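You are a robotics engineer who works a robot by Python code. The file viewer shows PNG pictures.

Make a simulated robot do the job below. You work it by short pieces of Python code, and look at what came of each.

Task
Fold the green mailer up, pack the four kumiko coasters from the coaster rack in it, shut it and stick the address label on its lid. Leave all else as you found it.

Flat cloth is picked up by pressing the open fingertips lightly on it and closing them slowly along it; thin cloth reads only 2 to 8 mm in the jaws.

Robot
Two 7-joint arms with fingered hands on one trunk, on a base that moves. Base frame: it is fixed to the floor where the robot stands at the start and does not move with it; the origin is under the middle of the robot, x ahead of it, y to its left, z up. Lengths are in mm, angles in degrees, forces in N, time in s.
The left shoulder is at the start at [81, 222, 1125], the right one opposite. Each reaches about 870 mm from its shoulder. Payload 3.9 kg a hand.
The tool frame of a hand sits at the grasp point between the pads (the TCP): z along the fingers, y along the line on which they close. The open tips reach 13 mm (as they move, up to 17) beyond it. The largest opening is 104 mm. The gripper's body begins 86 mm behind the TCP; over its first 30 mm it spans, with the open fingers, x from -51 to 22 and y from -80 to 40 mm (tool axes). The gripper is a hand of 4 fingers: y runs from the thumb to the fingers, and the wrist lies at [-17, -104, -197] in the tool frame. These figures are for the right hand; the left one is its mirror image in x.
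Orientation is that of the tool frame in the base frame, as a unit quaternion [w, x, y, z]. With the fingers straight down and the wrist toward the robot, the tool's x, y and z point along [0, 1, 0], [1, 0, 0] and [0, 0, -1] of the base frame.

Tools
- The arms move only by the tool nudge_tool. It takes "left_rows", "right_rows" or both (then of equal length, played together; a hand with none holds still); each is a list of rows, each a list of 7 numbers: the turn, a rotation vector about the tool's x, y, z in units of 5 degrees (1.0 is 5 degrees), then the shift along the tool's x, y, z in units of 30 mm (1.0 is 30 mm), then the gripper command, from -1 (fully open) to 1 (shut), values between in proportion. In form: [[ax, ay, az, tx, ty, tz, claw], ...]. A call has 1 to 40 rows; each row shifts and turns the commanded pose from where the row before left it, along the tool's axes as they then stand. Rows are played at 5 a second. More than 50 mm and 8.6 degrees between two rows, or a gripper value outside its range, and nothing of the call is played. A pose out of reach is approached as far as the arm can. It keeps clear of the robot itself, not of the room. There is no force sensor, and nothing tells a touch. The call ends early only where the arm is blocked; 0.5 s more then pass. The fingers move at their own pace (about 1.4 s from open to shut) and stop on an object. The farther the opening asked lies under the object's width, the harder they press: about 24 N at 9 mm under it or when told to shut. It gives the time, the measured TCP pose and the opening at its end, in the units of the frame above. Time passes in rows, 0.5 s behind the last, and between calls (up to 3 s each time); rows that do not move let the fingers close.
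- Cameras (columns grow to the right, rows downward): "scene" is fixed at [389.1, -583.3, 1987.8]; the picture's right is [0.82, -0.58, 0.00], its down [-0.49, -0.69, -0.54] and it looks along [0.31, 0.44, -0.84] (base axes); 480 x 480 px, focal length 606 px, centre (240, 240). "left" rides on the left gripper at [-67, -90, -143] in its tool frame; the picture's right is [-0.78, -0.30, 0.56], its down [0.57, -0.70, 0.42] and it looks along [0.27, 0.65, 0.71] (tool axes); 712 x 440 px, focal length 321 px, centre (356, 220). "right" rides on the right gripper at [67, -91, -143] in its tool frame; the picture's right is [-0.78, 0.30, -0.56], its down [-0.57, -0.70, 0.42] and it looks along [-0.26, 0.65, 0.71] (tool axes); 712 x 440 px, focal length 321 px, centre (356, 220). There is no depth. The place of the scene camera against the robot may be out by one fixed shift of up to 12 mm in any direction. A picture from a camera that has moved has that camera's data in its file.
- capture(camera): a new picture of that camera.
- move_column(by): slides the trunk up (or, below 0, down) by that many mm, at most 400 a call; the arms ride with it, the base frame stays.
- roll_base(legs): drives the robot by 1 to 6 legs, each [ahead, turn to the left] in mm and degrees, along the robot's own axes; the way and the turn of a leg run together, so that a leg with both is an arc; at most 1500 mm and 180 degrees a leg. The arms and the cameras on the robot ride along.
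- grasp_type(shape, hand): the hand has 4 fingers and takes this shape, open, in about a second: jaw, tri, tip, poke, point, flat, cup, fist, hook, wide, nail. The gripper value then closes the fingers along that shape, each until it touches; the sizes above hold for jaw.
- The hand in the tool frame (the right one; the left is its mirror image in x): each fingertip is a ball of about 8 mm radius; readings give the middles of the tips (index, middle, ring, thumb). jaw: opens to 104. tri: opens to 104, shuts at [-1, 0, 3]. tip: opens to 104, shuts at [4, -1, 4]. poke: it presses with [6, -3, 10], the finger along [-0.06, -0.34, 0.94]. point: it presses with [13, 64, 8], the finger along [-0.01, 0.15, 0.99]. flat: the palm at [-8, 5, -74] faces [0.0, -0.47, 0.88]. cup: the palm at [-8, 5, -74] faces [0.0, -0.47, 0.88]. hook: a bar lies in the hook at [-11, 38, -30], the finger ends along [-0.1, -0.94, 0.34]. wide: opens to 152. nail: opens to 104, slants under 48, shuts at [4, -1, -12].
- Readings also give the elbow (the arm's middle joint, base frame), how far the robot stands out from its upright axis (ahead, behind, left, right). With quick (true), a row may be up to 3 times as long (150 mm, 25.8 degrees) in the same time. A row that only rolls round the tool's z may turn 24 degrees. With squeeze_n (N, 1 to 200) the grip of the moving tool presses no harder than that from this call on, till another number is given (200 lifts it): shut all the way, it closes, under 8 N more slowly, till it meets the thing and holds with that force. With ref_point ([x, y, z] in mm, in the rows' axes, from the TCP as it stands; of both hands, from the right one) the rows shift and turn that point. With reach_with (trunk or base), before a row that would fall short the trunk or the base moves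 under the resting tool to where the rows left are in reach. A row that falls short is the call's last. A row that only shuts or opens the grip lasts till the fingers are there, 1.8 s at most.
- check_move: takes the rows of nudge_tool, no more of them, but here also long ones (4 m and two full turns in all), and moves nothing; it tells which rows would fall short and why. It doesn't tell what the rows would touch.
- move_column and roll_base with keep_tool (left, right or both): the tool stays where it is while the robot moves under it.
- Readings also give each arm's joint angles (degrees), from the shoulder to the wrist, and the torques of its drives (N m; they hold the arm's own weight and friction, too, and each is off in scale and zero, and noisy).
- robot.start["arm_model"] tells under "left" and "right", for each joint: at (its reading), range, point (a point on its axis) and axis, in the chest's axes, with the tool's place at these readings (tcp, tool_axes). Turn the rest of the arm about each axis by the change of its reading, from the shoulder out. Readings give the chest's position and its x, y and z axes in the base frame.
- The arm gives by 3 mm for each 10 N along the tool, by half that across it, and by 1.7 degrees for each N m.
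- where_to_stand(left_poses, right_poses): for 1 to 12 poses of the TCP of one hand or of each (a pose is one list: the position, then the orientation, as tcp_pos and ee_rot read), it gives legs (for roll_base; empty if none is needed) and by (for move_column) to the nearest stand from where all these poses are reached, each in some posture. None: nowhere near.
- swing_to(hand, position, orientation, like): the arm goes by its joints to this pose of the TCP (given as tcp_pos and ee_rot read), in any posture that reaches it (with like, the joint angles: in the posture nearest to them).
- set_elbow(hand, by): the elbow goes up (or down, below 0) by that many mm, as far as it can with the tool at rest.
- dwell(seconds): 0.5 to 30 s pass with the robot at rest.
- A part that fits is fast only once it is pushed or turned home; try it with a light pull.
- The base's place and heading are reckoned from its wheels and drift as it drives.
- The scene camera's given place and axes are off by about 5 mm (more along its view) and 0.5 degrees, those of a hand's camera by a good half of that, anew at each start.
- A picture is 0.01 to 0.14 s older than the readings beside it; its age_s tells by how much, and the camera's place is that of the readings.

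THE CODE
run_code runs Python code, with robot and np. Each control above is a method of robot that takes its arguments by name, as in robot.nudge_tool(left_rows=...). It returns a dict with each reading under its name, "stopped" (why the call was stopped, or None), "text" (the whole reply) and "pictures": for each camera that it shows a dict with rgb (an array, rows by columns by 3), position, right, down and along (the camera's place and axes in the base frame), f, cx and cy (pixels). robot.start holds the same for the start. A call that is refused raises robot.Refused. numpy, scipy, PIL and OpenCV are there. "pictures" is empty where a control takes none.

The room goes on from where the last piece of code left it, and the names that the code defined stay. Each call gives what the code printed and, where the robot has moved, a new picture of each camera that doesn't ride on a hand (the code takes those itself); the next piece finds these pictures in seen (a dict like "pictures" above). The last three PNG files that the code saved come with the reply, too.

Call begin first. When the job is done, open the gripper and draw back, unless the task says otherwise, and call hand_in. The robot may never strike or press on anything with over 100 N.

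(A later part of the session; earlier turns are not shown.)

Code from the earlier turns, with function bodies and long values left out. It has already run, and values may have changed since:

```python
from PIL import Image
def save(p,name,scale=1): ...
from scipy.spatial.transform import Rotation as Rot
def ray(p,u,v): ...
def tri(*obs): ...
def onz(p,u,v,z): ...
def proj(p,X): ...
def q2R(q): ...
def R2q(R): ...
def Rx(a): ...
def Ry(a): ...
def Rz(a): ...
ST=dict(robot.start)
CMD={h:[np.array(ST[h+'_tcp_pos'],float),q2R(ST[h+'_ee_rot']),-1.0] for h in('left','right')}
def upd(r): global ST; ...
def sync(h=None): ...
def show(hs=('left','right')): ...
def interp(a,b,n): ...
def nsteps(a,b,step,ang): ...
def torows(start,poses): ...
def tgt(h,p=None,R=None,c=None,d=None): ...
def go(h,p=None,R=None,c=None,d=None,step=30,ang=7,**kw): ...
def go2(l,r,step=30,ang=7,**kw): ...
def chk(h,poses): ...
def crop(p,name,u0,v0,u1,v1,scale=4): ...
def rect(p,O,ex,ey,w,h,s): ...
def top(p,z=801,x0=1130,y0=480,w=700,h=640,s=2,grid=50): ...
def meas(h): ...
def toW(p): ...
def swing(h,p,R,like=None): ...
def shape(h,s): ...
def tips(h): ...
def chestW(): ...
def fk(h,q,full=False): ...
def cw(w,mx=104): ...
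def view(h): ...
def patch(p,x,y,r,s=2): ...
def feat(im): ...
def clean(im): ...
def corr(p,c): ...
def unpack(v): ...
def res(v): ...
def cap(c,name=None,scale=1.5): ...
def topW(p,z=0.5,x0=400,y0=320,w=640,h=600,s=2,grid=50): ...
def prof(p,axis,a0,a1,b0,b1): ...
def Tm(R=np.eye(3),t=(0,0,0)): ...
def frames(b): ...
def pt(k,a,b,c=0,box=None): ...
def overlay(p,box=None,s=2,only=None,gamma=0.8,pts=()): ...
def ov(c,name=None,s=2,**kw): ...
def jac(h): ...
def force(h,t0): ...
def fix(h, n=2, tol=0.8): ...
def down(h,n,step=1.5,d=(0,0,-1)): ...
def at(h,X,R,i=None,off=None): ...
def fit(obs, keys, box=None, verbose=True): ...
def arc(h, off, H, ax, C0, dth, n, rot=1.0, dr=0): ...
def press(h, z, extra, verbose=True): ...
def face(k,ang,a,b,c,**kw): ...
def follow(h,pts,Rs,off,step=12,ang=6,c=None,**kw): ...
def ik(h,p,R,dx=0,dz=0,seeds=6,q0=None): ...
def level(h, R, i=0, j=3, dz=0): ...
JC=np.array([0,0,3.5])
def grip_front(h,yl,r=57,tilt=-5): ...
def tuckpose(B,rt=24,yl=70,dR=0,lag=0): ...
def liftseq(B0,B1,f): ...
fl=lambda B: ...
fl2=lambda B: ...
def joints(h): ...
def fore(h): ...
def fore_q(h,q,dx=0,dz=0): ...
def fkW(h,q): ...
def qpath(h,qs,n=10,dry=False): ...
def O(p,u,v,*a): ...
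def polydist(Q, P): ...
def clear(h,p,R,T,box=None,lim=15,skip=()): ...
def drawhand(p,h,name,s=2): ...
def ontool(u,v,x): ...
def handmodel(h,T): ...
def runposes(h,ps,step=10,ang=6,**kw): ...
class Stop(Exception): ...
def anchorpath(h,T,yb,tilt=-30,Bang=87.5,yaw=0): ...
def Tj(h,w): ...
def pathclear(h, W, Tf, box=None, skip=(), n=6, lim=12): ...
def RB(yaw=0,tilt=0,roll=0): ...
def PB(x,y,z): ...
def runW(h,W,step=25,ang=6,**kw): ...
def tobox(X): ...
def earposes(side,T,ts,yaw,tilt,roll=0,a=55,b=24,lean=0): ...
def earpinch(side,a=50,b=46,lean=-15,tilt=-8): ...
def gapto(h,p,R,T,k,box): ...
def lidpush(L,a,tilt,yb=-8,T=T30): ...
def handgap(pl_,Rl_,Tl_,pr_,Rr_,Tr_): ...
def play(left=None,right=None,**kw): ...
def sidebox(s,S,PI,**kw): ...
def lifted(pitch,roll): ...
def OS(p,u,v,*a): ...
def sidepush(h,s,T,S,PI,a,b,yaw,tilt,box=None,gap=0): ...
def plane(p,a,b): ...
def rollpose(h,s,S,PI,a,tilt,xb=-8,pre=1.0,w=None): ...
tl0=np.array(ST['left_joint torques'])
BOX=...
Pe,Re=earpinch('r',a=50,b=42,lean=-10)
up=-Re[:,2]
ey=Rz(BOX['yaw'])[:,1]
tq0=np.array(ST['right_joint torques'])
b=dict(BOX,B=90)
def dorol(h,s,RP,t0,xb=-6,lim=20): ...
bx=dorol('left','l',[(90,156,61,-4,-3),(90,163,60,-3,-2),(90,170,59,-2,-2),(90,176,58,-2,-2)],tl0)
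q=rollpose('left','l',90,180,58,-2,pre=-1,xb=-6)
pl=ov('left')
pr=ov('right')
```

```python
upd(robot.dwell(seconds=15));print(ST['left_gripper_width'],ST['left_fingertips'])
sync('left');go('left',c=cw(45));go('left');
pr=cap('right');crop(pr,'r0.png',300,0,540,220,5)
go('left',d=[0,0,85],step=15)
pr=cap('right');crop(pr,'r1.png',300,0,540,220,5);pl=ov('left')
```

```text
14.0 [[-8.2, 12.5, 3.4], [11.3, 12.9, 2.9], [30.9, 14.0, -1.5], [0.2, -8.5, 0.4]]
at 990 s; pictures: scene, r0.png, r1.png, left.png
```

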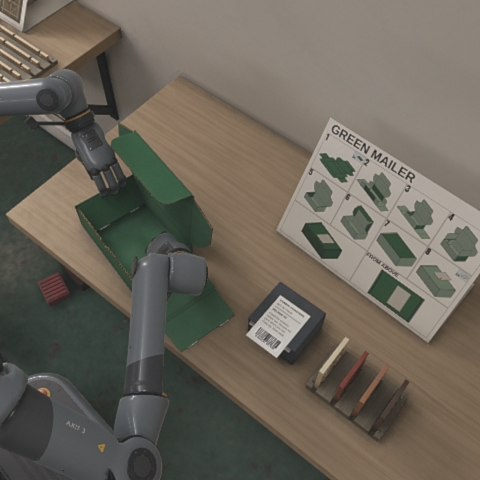

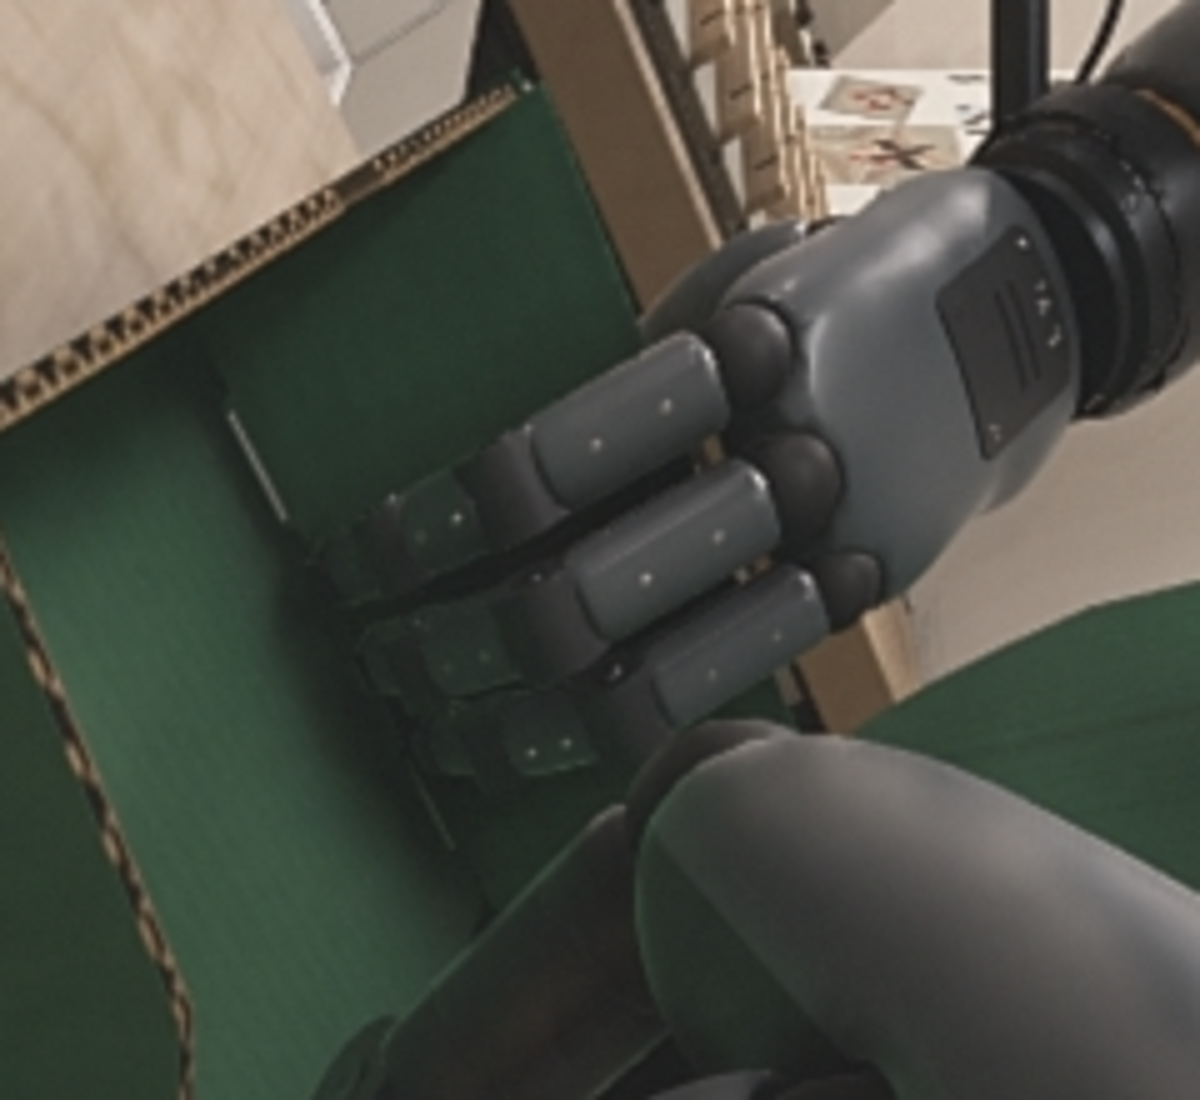

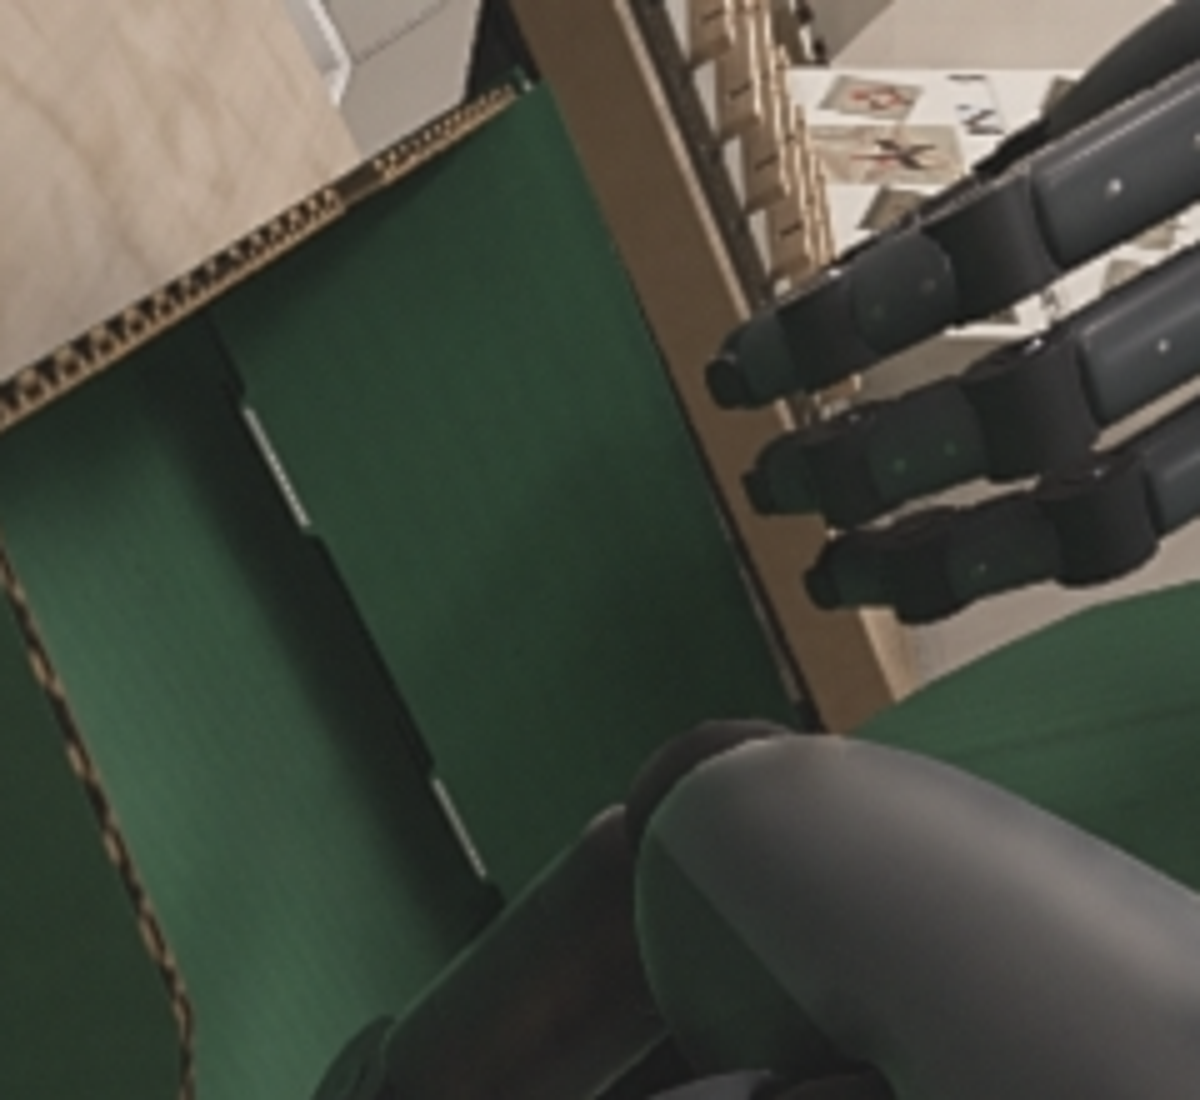

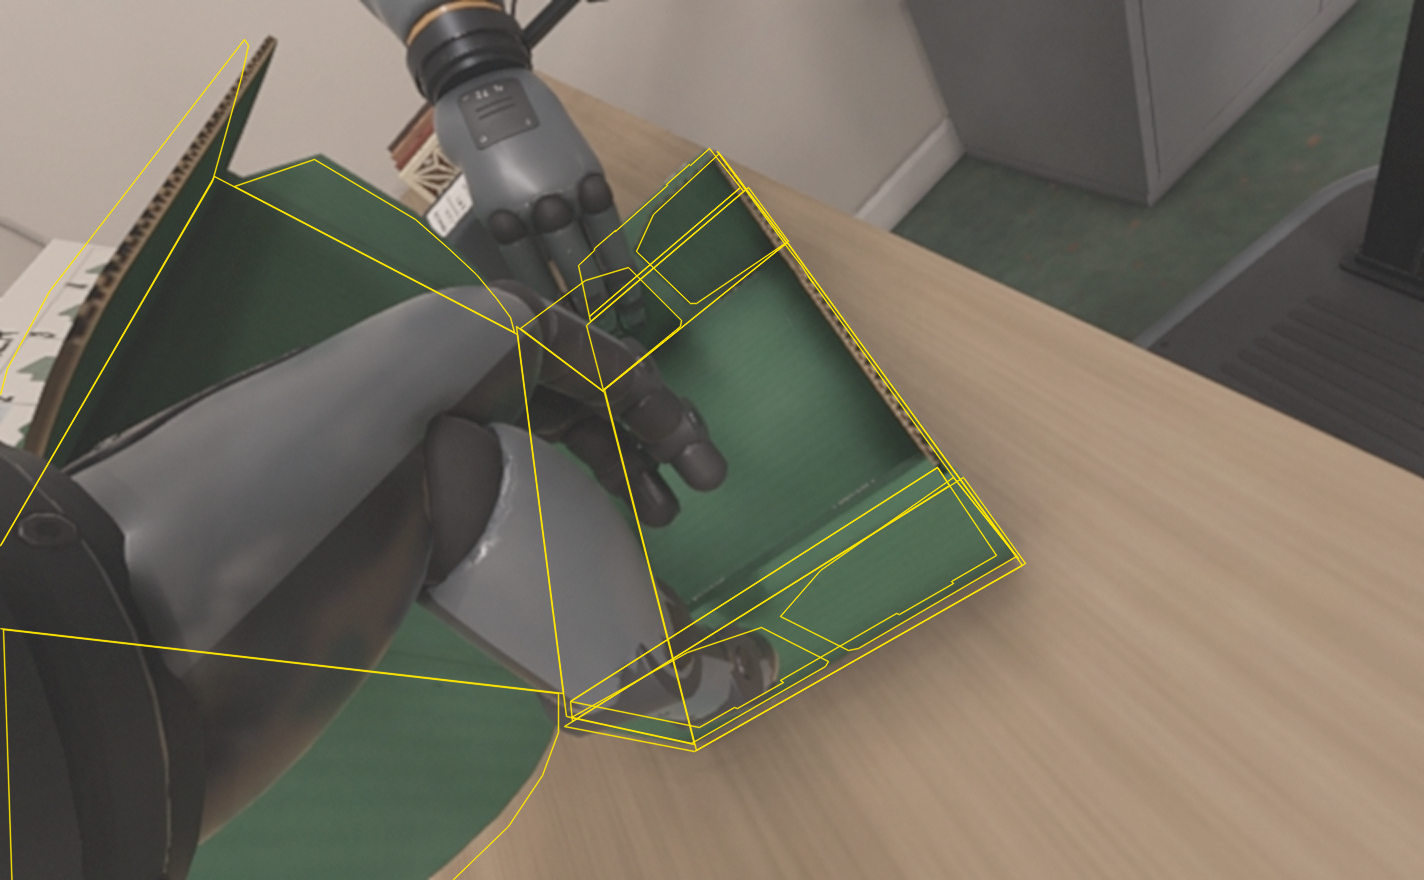

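```python
def zoom(p,name,u0,v0,u1,v1,scale=6,gamma=0.6,box=None,only=None):
    im=np.asarray(p['rgb']).astype(np.uint8)
    big=overlay(p,box=box,s=scale,only=only if box is not None else [],gamma=gamma)
    Image.fromarray(big[v0*scale:v1*scale,u0*scale:u1*scale]).save(name)
zoom(pl,'a.png',330,190,530,390,6)
go('left',p=PB(-120,200,110),R=RB(-35,-25),step=25)
pl2=cap('left');save(pl2,'b.png',2)
```

```text
at 993 s; pictures: scene, a.png, b.png
```

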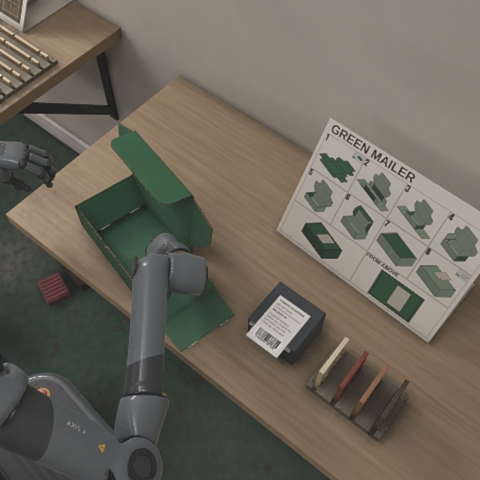

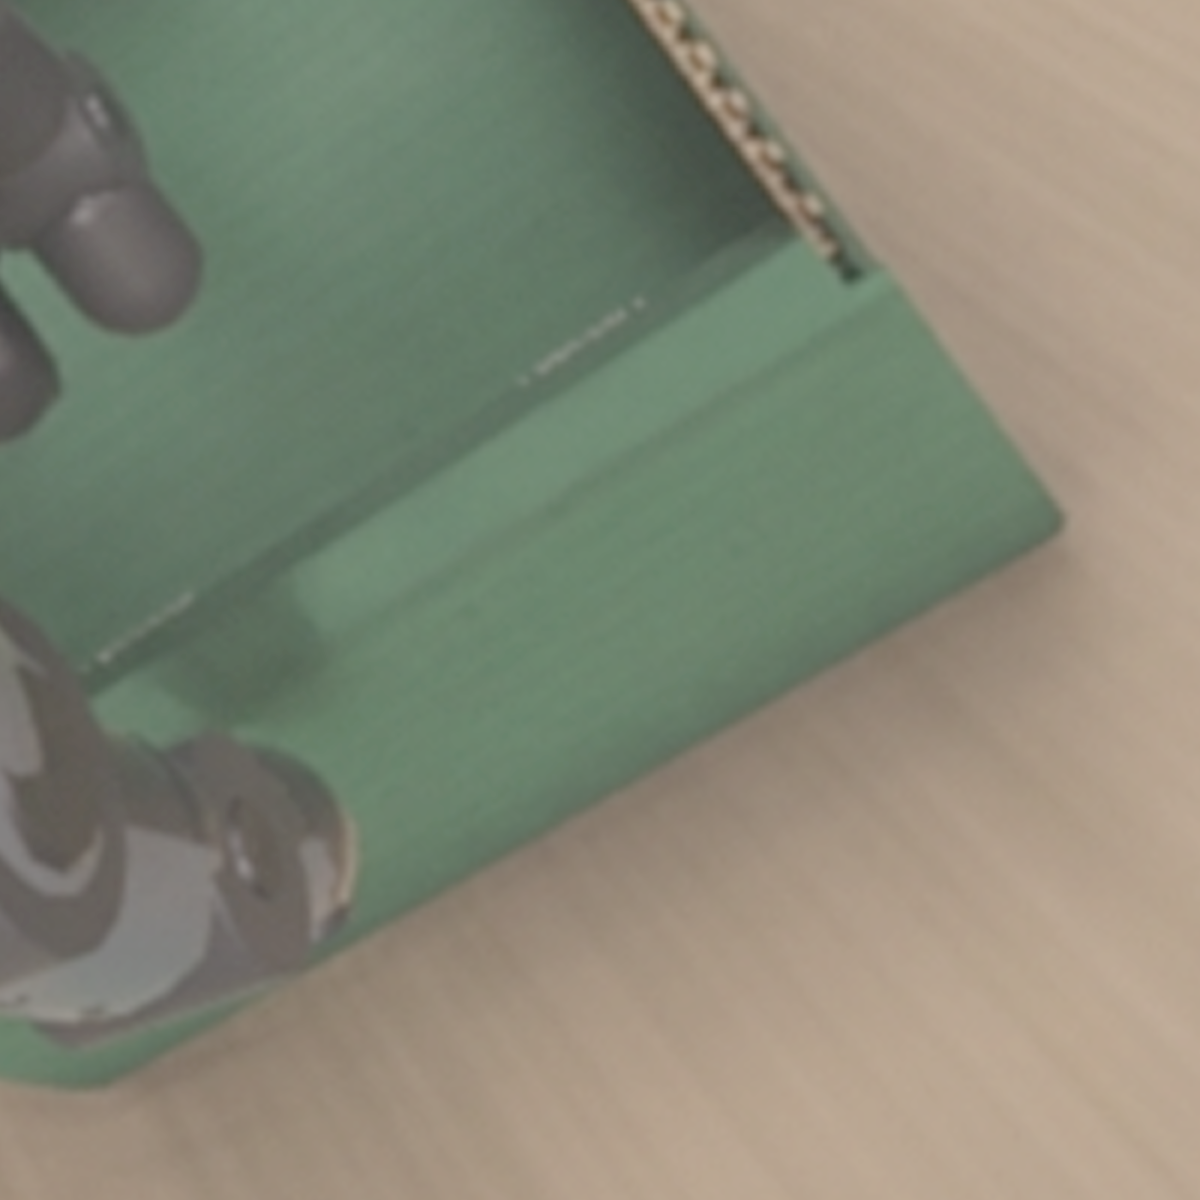

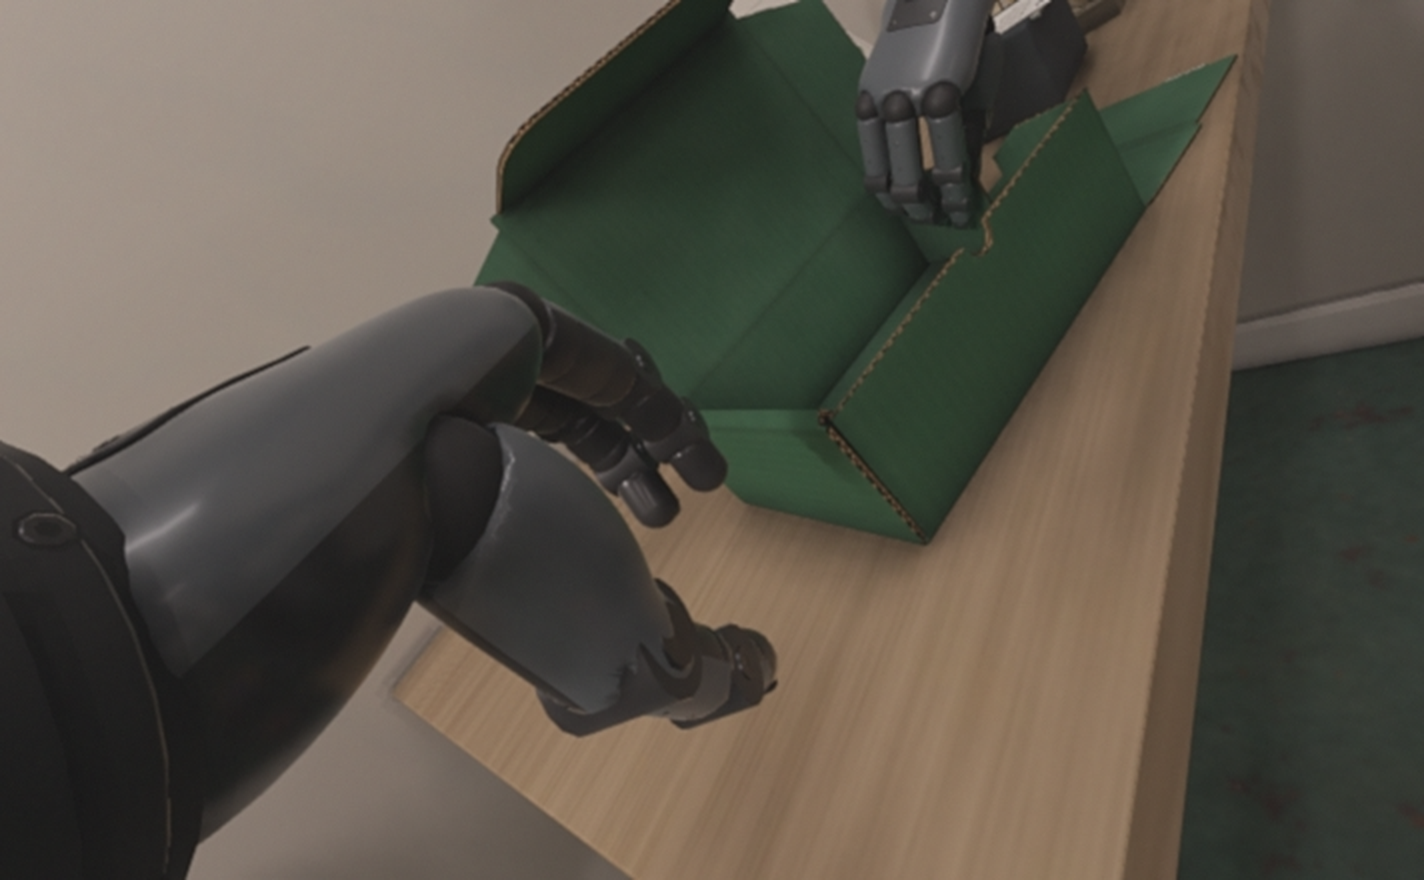

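```python
Z=lambda p,u,v,*a:(p,330+u/6,190+v/6)+a
b=fit([Z(pl,1065,522,'Sl',0,77.5,-1.4),Z(pl,105,1085,'Sl',0,-77.5,-1.4),Z(pl,888,275,'Sl',77.2,77.5,-1.4),O(pl2,927,543,'Sl',0,77.5,-1.4),O(pl2,746,503,'Sl',0,-77.5,-1.4),O(pl2,826,428,'Sl',77.2,77.5,-1.4),O(pl2,1086,92,'F',76.5,118),O(pl2,1236,56,'Ir',74.8,-71),O(pl2,1201,127,'Sr',77.2,-77.5),(pr,300+243/5,405/5,'Il',77,52,-1.4),(pr,300+305/5,530/5,'Il',77,28,-1.4),(pr,300+433/5,778/5,'Il',77,-28,-1.4),(pr,300+483/5,880/5,'Il',77,-52,-1.4),(pr,300+550/5,88/5,'Il',0,73,-1.4)],['x','y','yaw','Sl','Pl','Il','F'],box=dict(BOX,Pl=60,Il=85))
for k in ('x','y','yaw'): BOX[k]=b[k]
q=rollpose('left','l',90,138,60,-8,pre=-6,xb=-6)
runW('left',[[q[0]+[0,8,95],q[1],q[2]],[q[0]+[0,0,45],q[1],q[2]]],step=22);fix('left');runW('left',[q],step=9)
tl0=np.array(ST['left_joint torques'])
bx=dorol('left','l',[(90,148,61,-6,-4),(90,156,61,-4,-3),(90,164,61,-3,-2),(90,172,61,-2,-2),(90,180,61,-2,-1)],tl0)
go('left',c=1.0,squeeze_n=24);go('left');print(ST['left_gripper_width'],ST['left_fingertips'],tobox(tips('left')),force('left',tl0))
prc=cap('right');zoom(prc,'a.png',310,10,500,200,6,0.5);plc=cap('left');zoom(plc,'b.png',270,70,500,300,5,0.7)
```

```text
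{'x': -28.0, 'y': 2.8, 'yaw': -7.9, 'Sl': 88.2, 'Pl': 39.1, 'Il': 111.9, 'F': 91.4} res [ 0.6 -0.6 -1.4  0.6  0.5 -0.7  1.4  1.7 -0.1  0.6  1.3  1.5 -0.4 -0.9  0.5 -0.3 -0.  -0.7  1.2  2.9  0.6  1.1 -0.1  0.3 -0.5 -1.3  0.9  0.3]
148 45.0 42.2 [-1.1  0.   0.8] [[5.0, 74.0, 34.0], [-5.0, 132.0, 28.0]] [-0.4 -0.5  1.8]
156 37.0 32.8 [-0.4  1.4  1.5] [[6.0, 83.0, 29.0], [-5.0, 131.0, 28.0]] [0.7 0.6 2.5]
164 28.0 24.7 [0.5 4.8 4. ] [[7.0, 96.0, 26.0], [-4.0, 129.0, 26.0]] [2.3 3.9 2.3]
172 19.0 19.6 [0.1 5.5 3.9] [[5.0, 102.0, 21.0], [-5.0, 131.0, 21.0]] [1.1 4.2 1.6]
180 10.0 13.9 [-1.8  4.1  5.6] [[4.0, 108.0, 21.0], [-5.0, 129.0, 21.0]] [0.2 2.3 3.6]
10.8 [[-8.1, 10.3, 3.1], [11.4, 11.6, 2.6], [30.8, 11.0, -1.0], [0.3, -8.6, 1.1]] [[-14.5 108.8  20.2]
 [  5.  107.4  20.8]
 [ 24.4 108.   24.3]
 [ -6.  127.7  21.5]] [-2.3  4.3  6.9]
at 1004 s; pictures: scene, a.png, b.png
```

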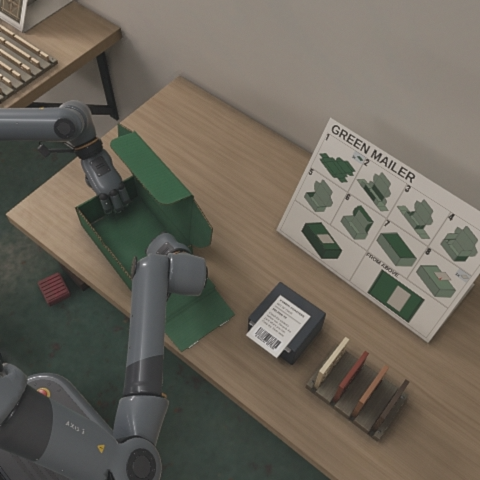

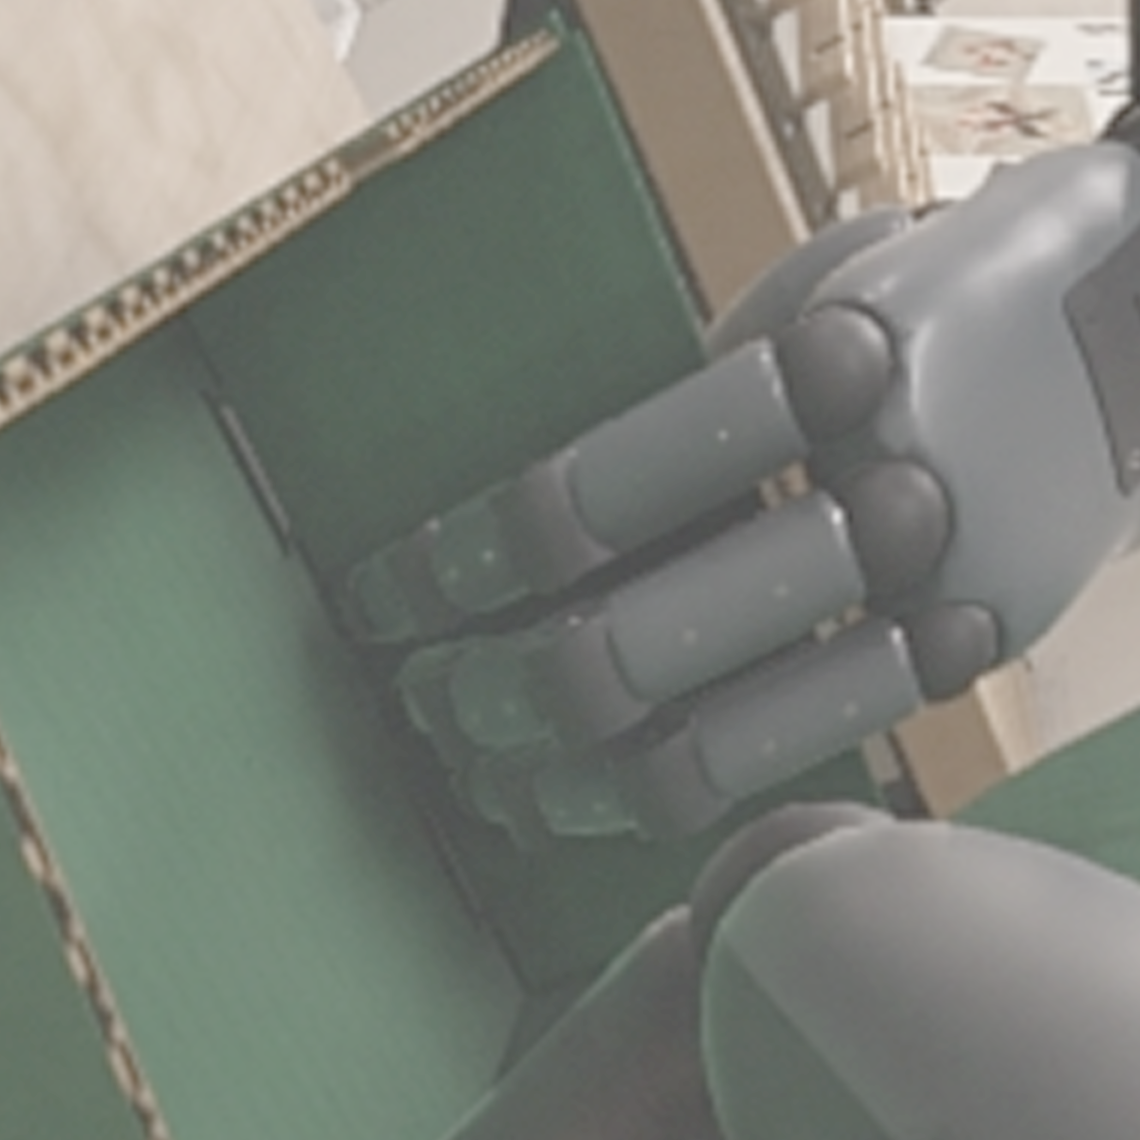

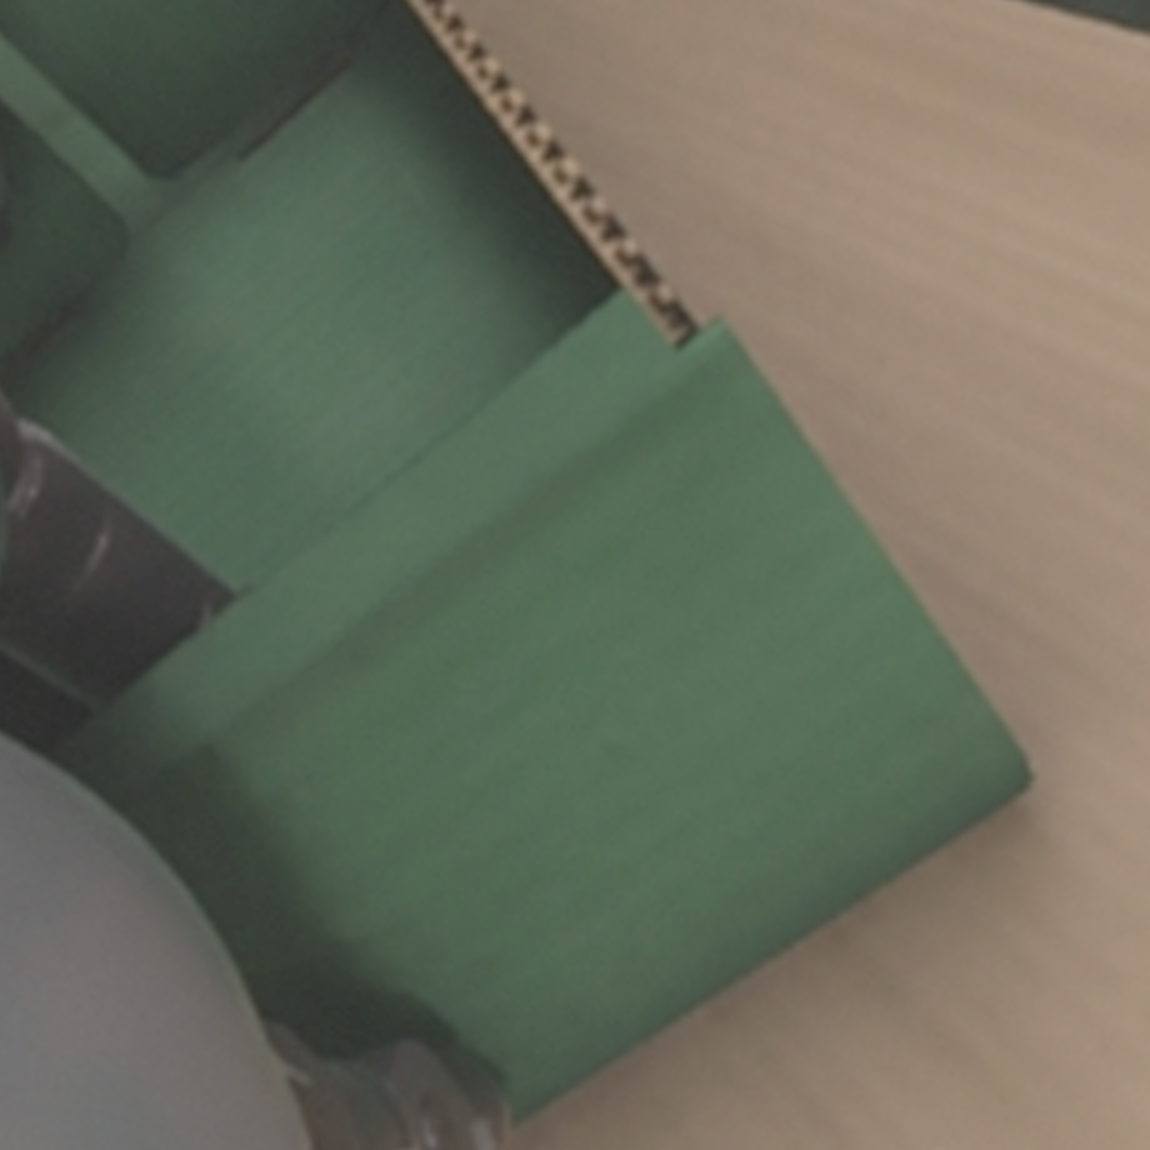

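```python
sync('left');P,R=meas('left');th=tips('left')[3];ex=Rz(BOX['yaw'])[:,0]
Q=Rot.from_rotvec(ex*np.radians(9)).as_matrix()
print('finger dz',(Q@(tips('left')[1]-th)-(tips('left')[1]-th)))
go('left',p=th+Q@(P-th)+[0,0,-8],R=Q@R,step=2,ang=2);print(ST['left_gripper_width'],tobox(tips('left')),force('left',tl0));show(['left'])
prd=cap('right');zoom(prd,'a.png',310,10,500,200,6,0.5);pld=cap('left');zoom(pld,'b.png',270,70,500,300,5,0.7)
```

```text
finger dz [ 0.   0.4 -3.2]
10.6 [[-14.5 109.7  16.8]
 [  5.4 108.6  17.1]
 [ 24.7 108.5  20.5]
 [ -5.3 128.6  20.6]] [-4.9  5.9 23.5]
left p [-17.5 120.5  20.4] err [ 0.4 -1.1  6.9] rerr [ 0.1 -0.5  0.4] w 10.6 q [ 39.4  48.1 -51.1  97.7  84.3 -68.1 -54. ]
t 1005.2 stopped None
at 1005 s; pictures: scene, a.png, b.png
```

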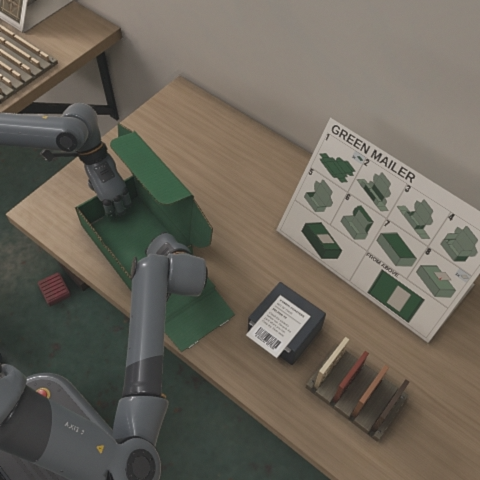

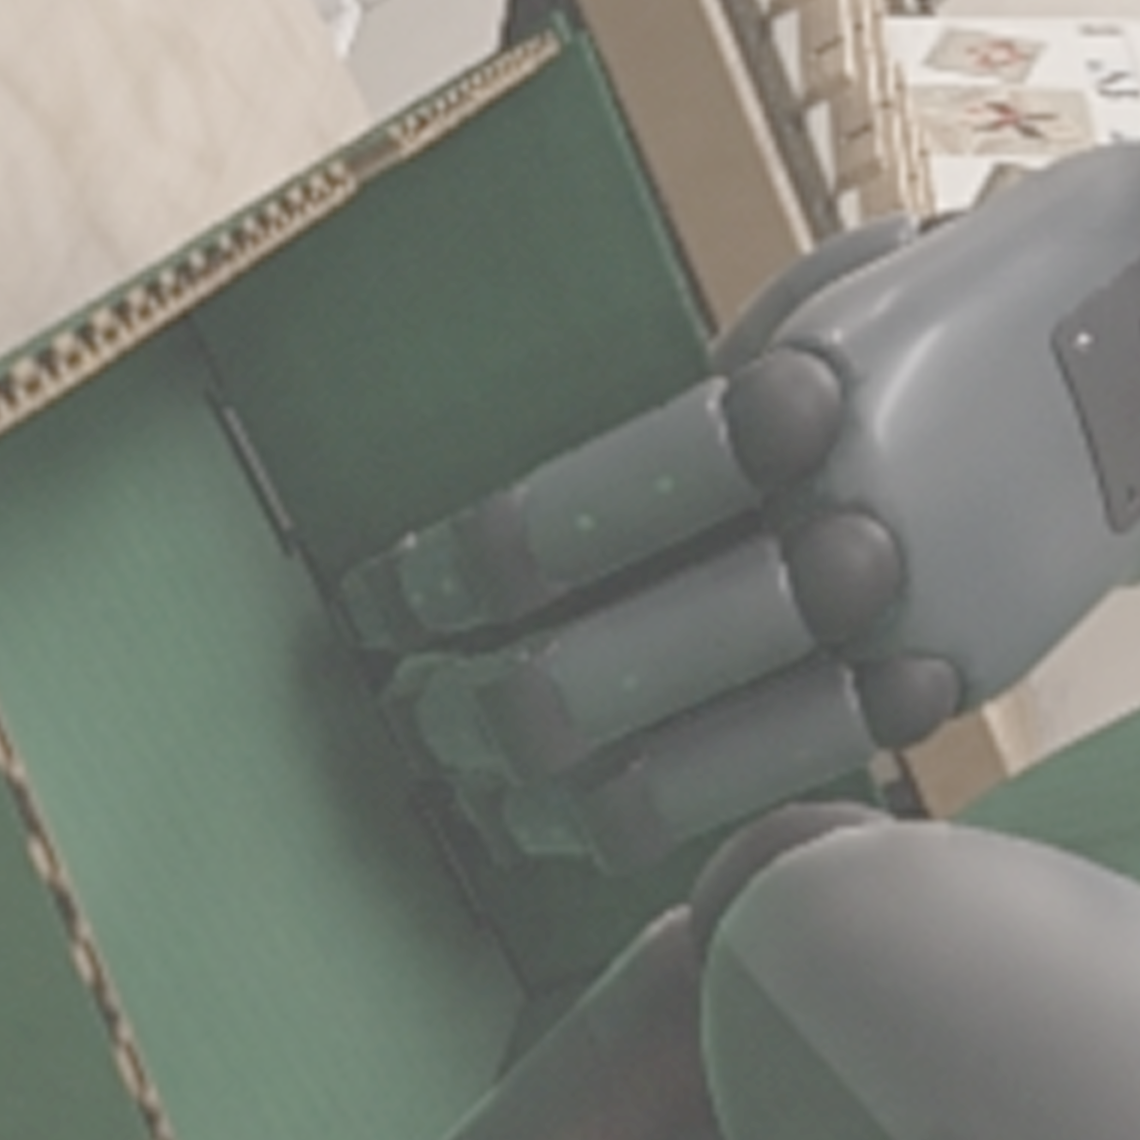

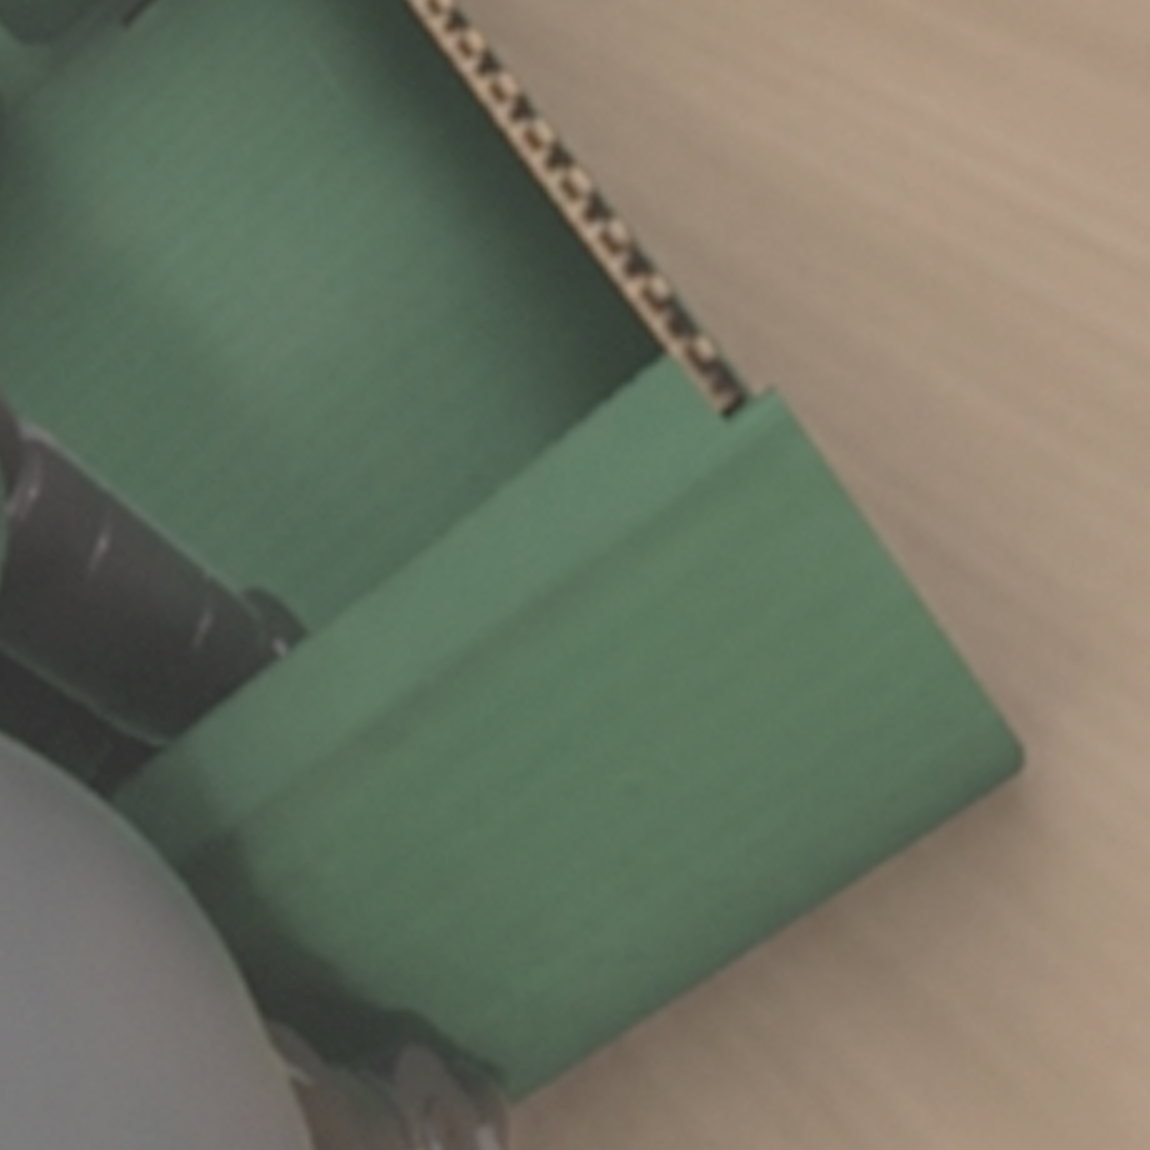

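```python
upd(robot.dwell(seconds=5))
go('left',d=[0,0,6],step=3);sync('left');go('left',c=cw(45));go('left')
pre_=cap('right');zoom(pre_,'a.png',310,10,500,200,6,0.5)
go('left',d=[0,0,80],R=RB(-90,-3),step=15)
pr=cap('right');zoom(pr,'b.png',310,10,500,200,6,0.5)
```

```text
at 1015 s; pictures: scene, a.png, b.png
```

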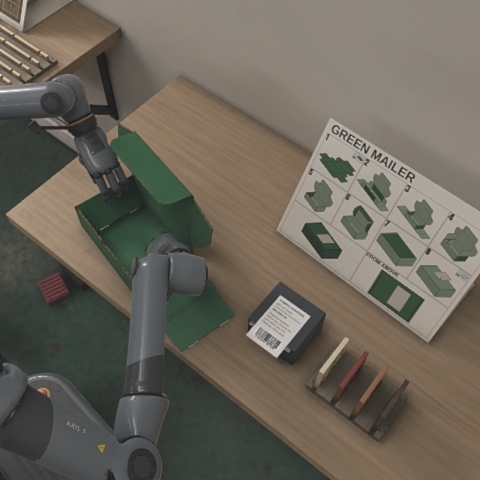

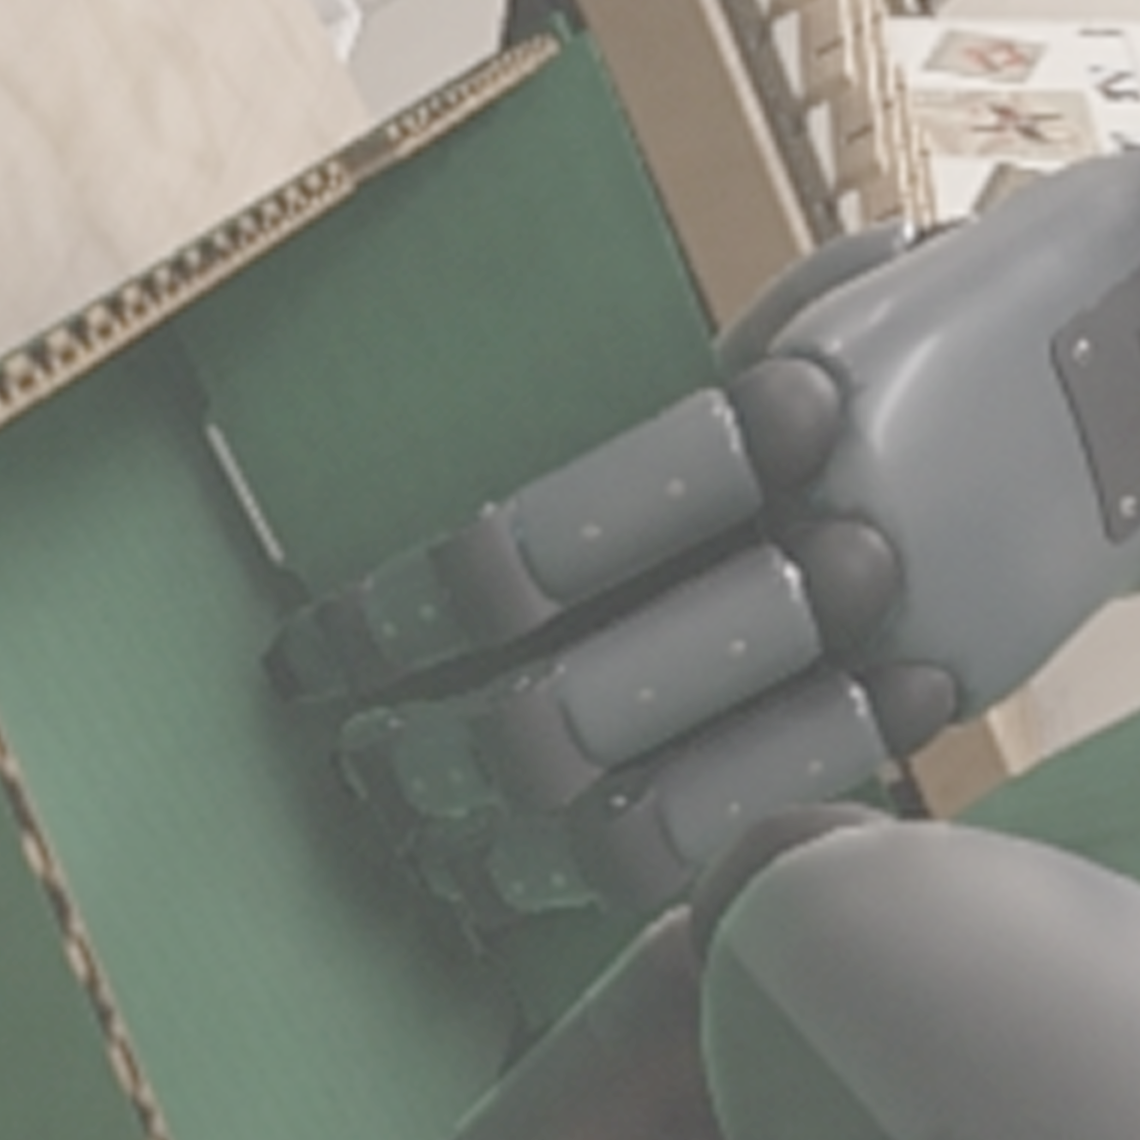

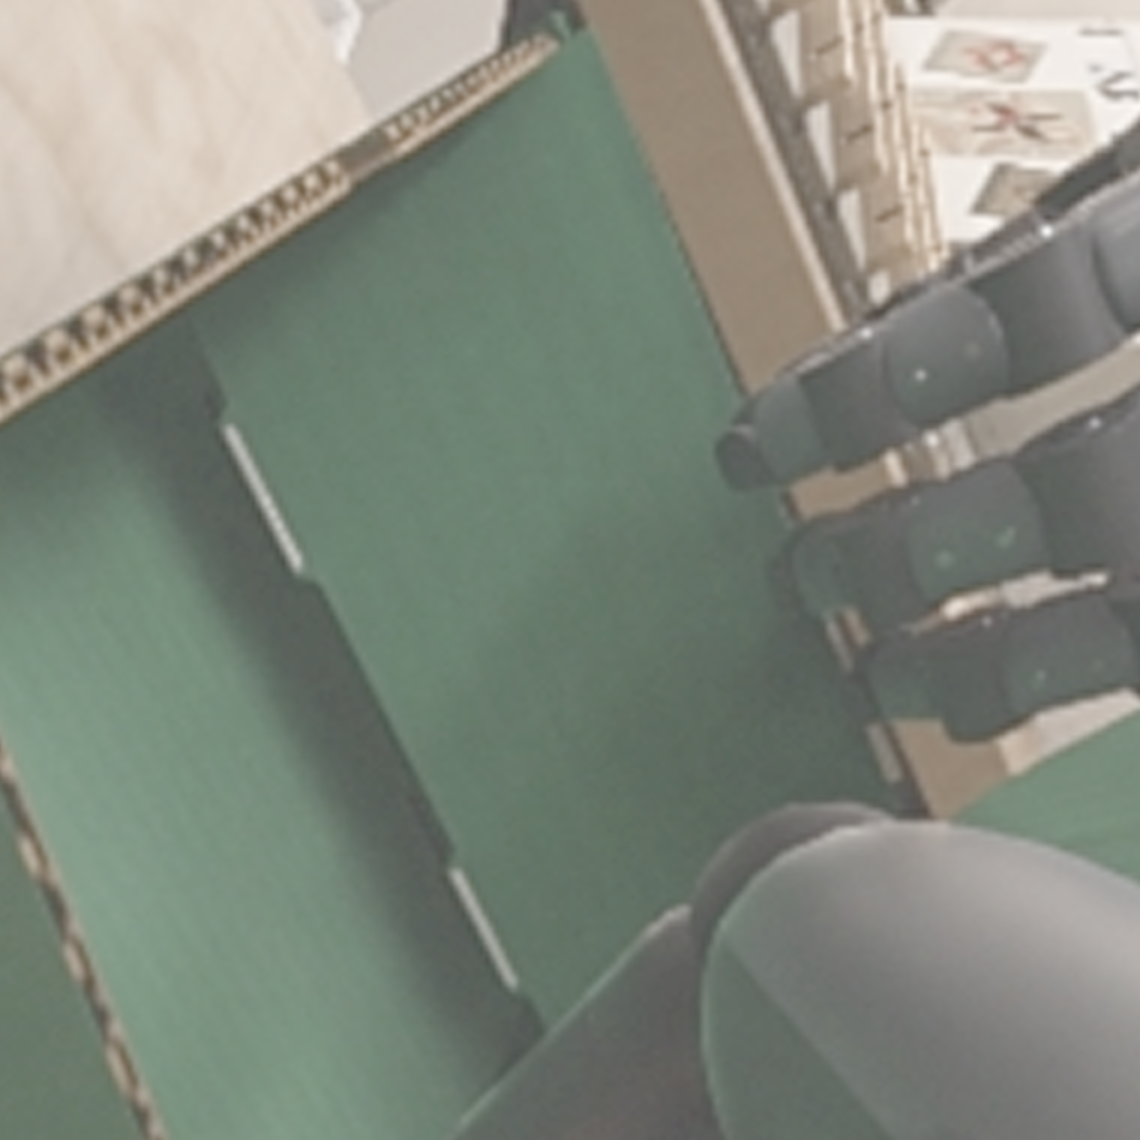

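```python
def spinepose(h,s,z,yy=115.5,xb=4,w=50):
    g=1 if s=='l' else -1;T=np.array(ST[h+'_fingertips']);R=RB(-g*90,0)
    for i in range(3): R=level(h,R,0,2,0) if False else R
    v=R@(T[0]-T[2]);u=Rz(BOX['yaw'])[:,1]
    a=np.arctan2(v[2],abs(v@Rz(BOX['yaw'])[:,0]))*0.5
    R=Rot.from_rotvec(u*a*(-1)).as_matrix()@R
    return PB(xb,g*yy,z)-R@T[1],R
go('left',c=cw(50),d=[0,0,10]);P,R=spinepose('left','l',100)
print(tobox(np.array(ST['left_fingertips'])@R.T+P))
go('left',p=P+[0,0,12],R=R,step=12);go('left',p=P,step=6);fix('left');print(tobox(tips('left')))
tl0=np.array(ST['left_joint torques'])
for i in range(8):
    go('left',d=[0,0,-3],step=3);F=force('left',tl0);print(i,F,tobox(tips('left'))[:3,1:].round(1).tolist())
    if np.linalg.norm(F)>16: break
pr=cap('right');zoom(pr,'b.png',310,10,500,200,6,0.5);pl=cap('left');zoom(pl,'a.png',270,130,530,360,5,0.7)
```

```text
[[-17.4 115.7 101.4]
 [  4.  115.5 100. ]
 [ 25.2 116.3 102.8]
 [ -6.5 182.2 101.1]]
[[-18.1 116.1 101.7]
 [  3.2 115.9 100.2]
 [ 24.5 116.7 102.9]
 [ -7.1 182.6 101.4]]
0 [0.2 0.1 1.7] [[115.0, 99.7], [114.8, 98.2], [115.5, 100.9]]
1 [ 0.3 -0.3  0.7] [[114.8, 95.8], [114.6, 94.3], [115.4, 97.0]]
2 [ 0.3 -1.2  2.1] [[114.3, 92.7], [114.0, 91.2], [114.7, 94.0]]
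3 [ 0.1 -1.5  5.8] [[115.5, 92.0], [115.5, 90.0], [116.1, 93.4]]
4 [ 0.3 -2.9  8.4] [[115.8, 89.0], [114.4, 87.8], [114.9, 91.3]]
5 [ 0.1 -3.   9.1] [[114.2, 90.0], [114.8, 90.0], [114.3, 91.1]]
6 [ 0.6 -5.1 12.8] [[113.5, 86.8], [112.6, 86.6], [112.9, 89.3]]
7 [ 0.1 -5.4 12.9] [[112.2, 85.8], [111.7, 85.9], [111.5, 88.4]]
at 1023 s; pictures: scene, b.png, a.png
```

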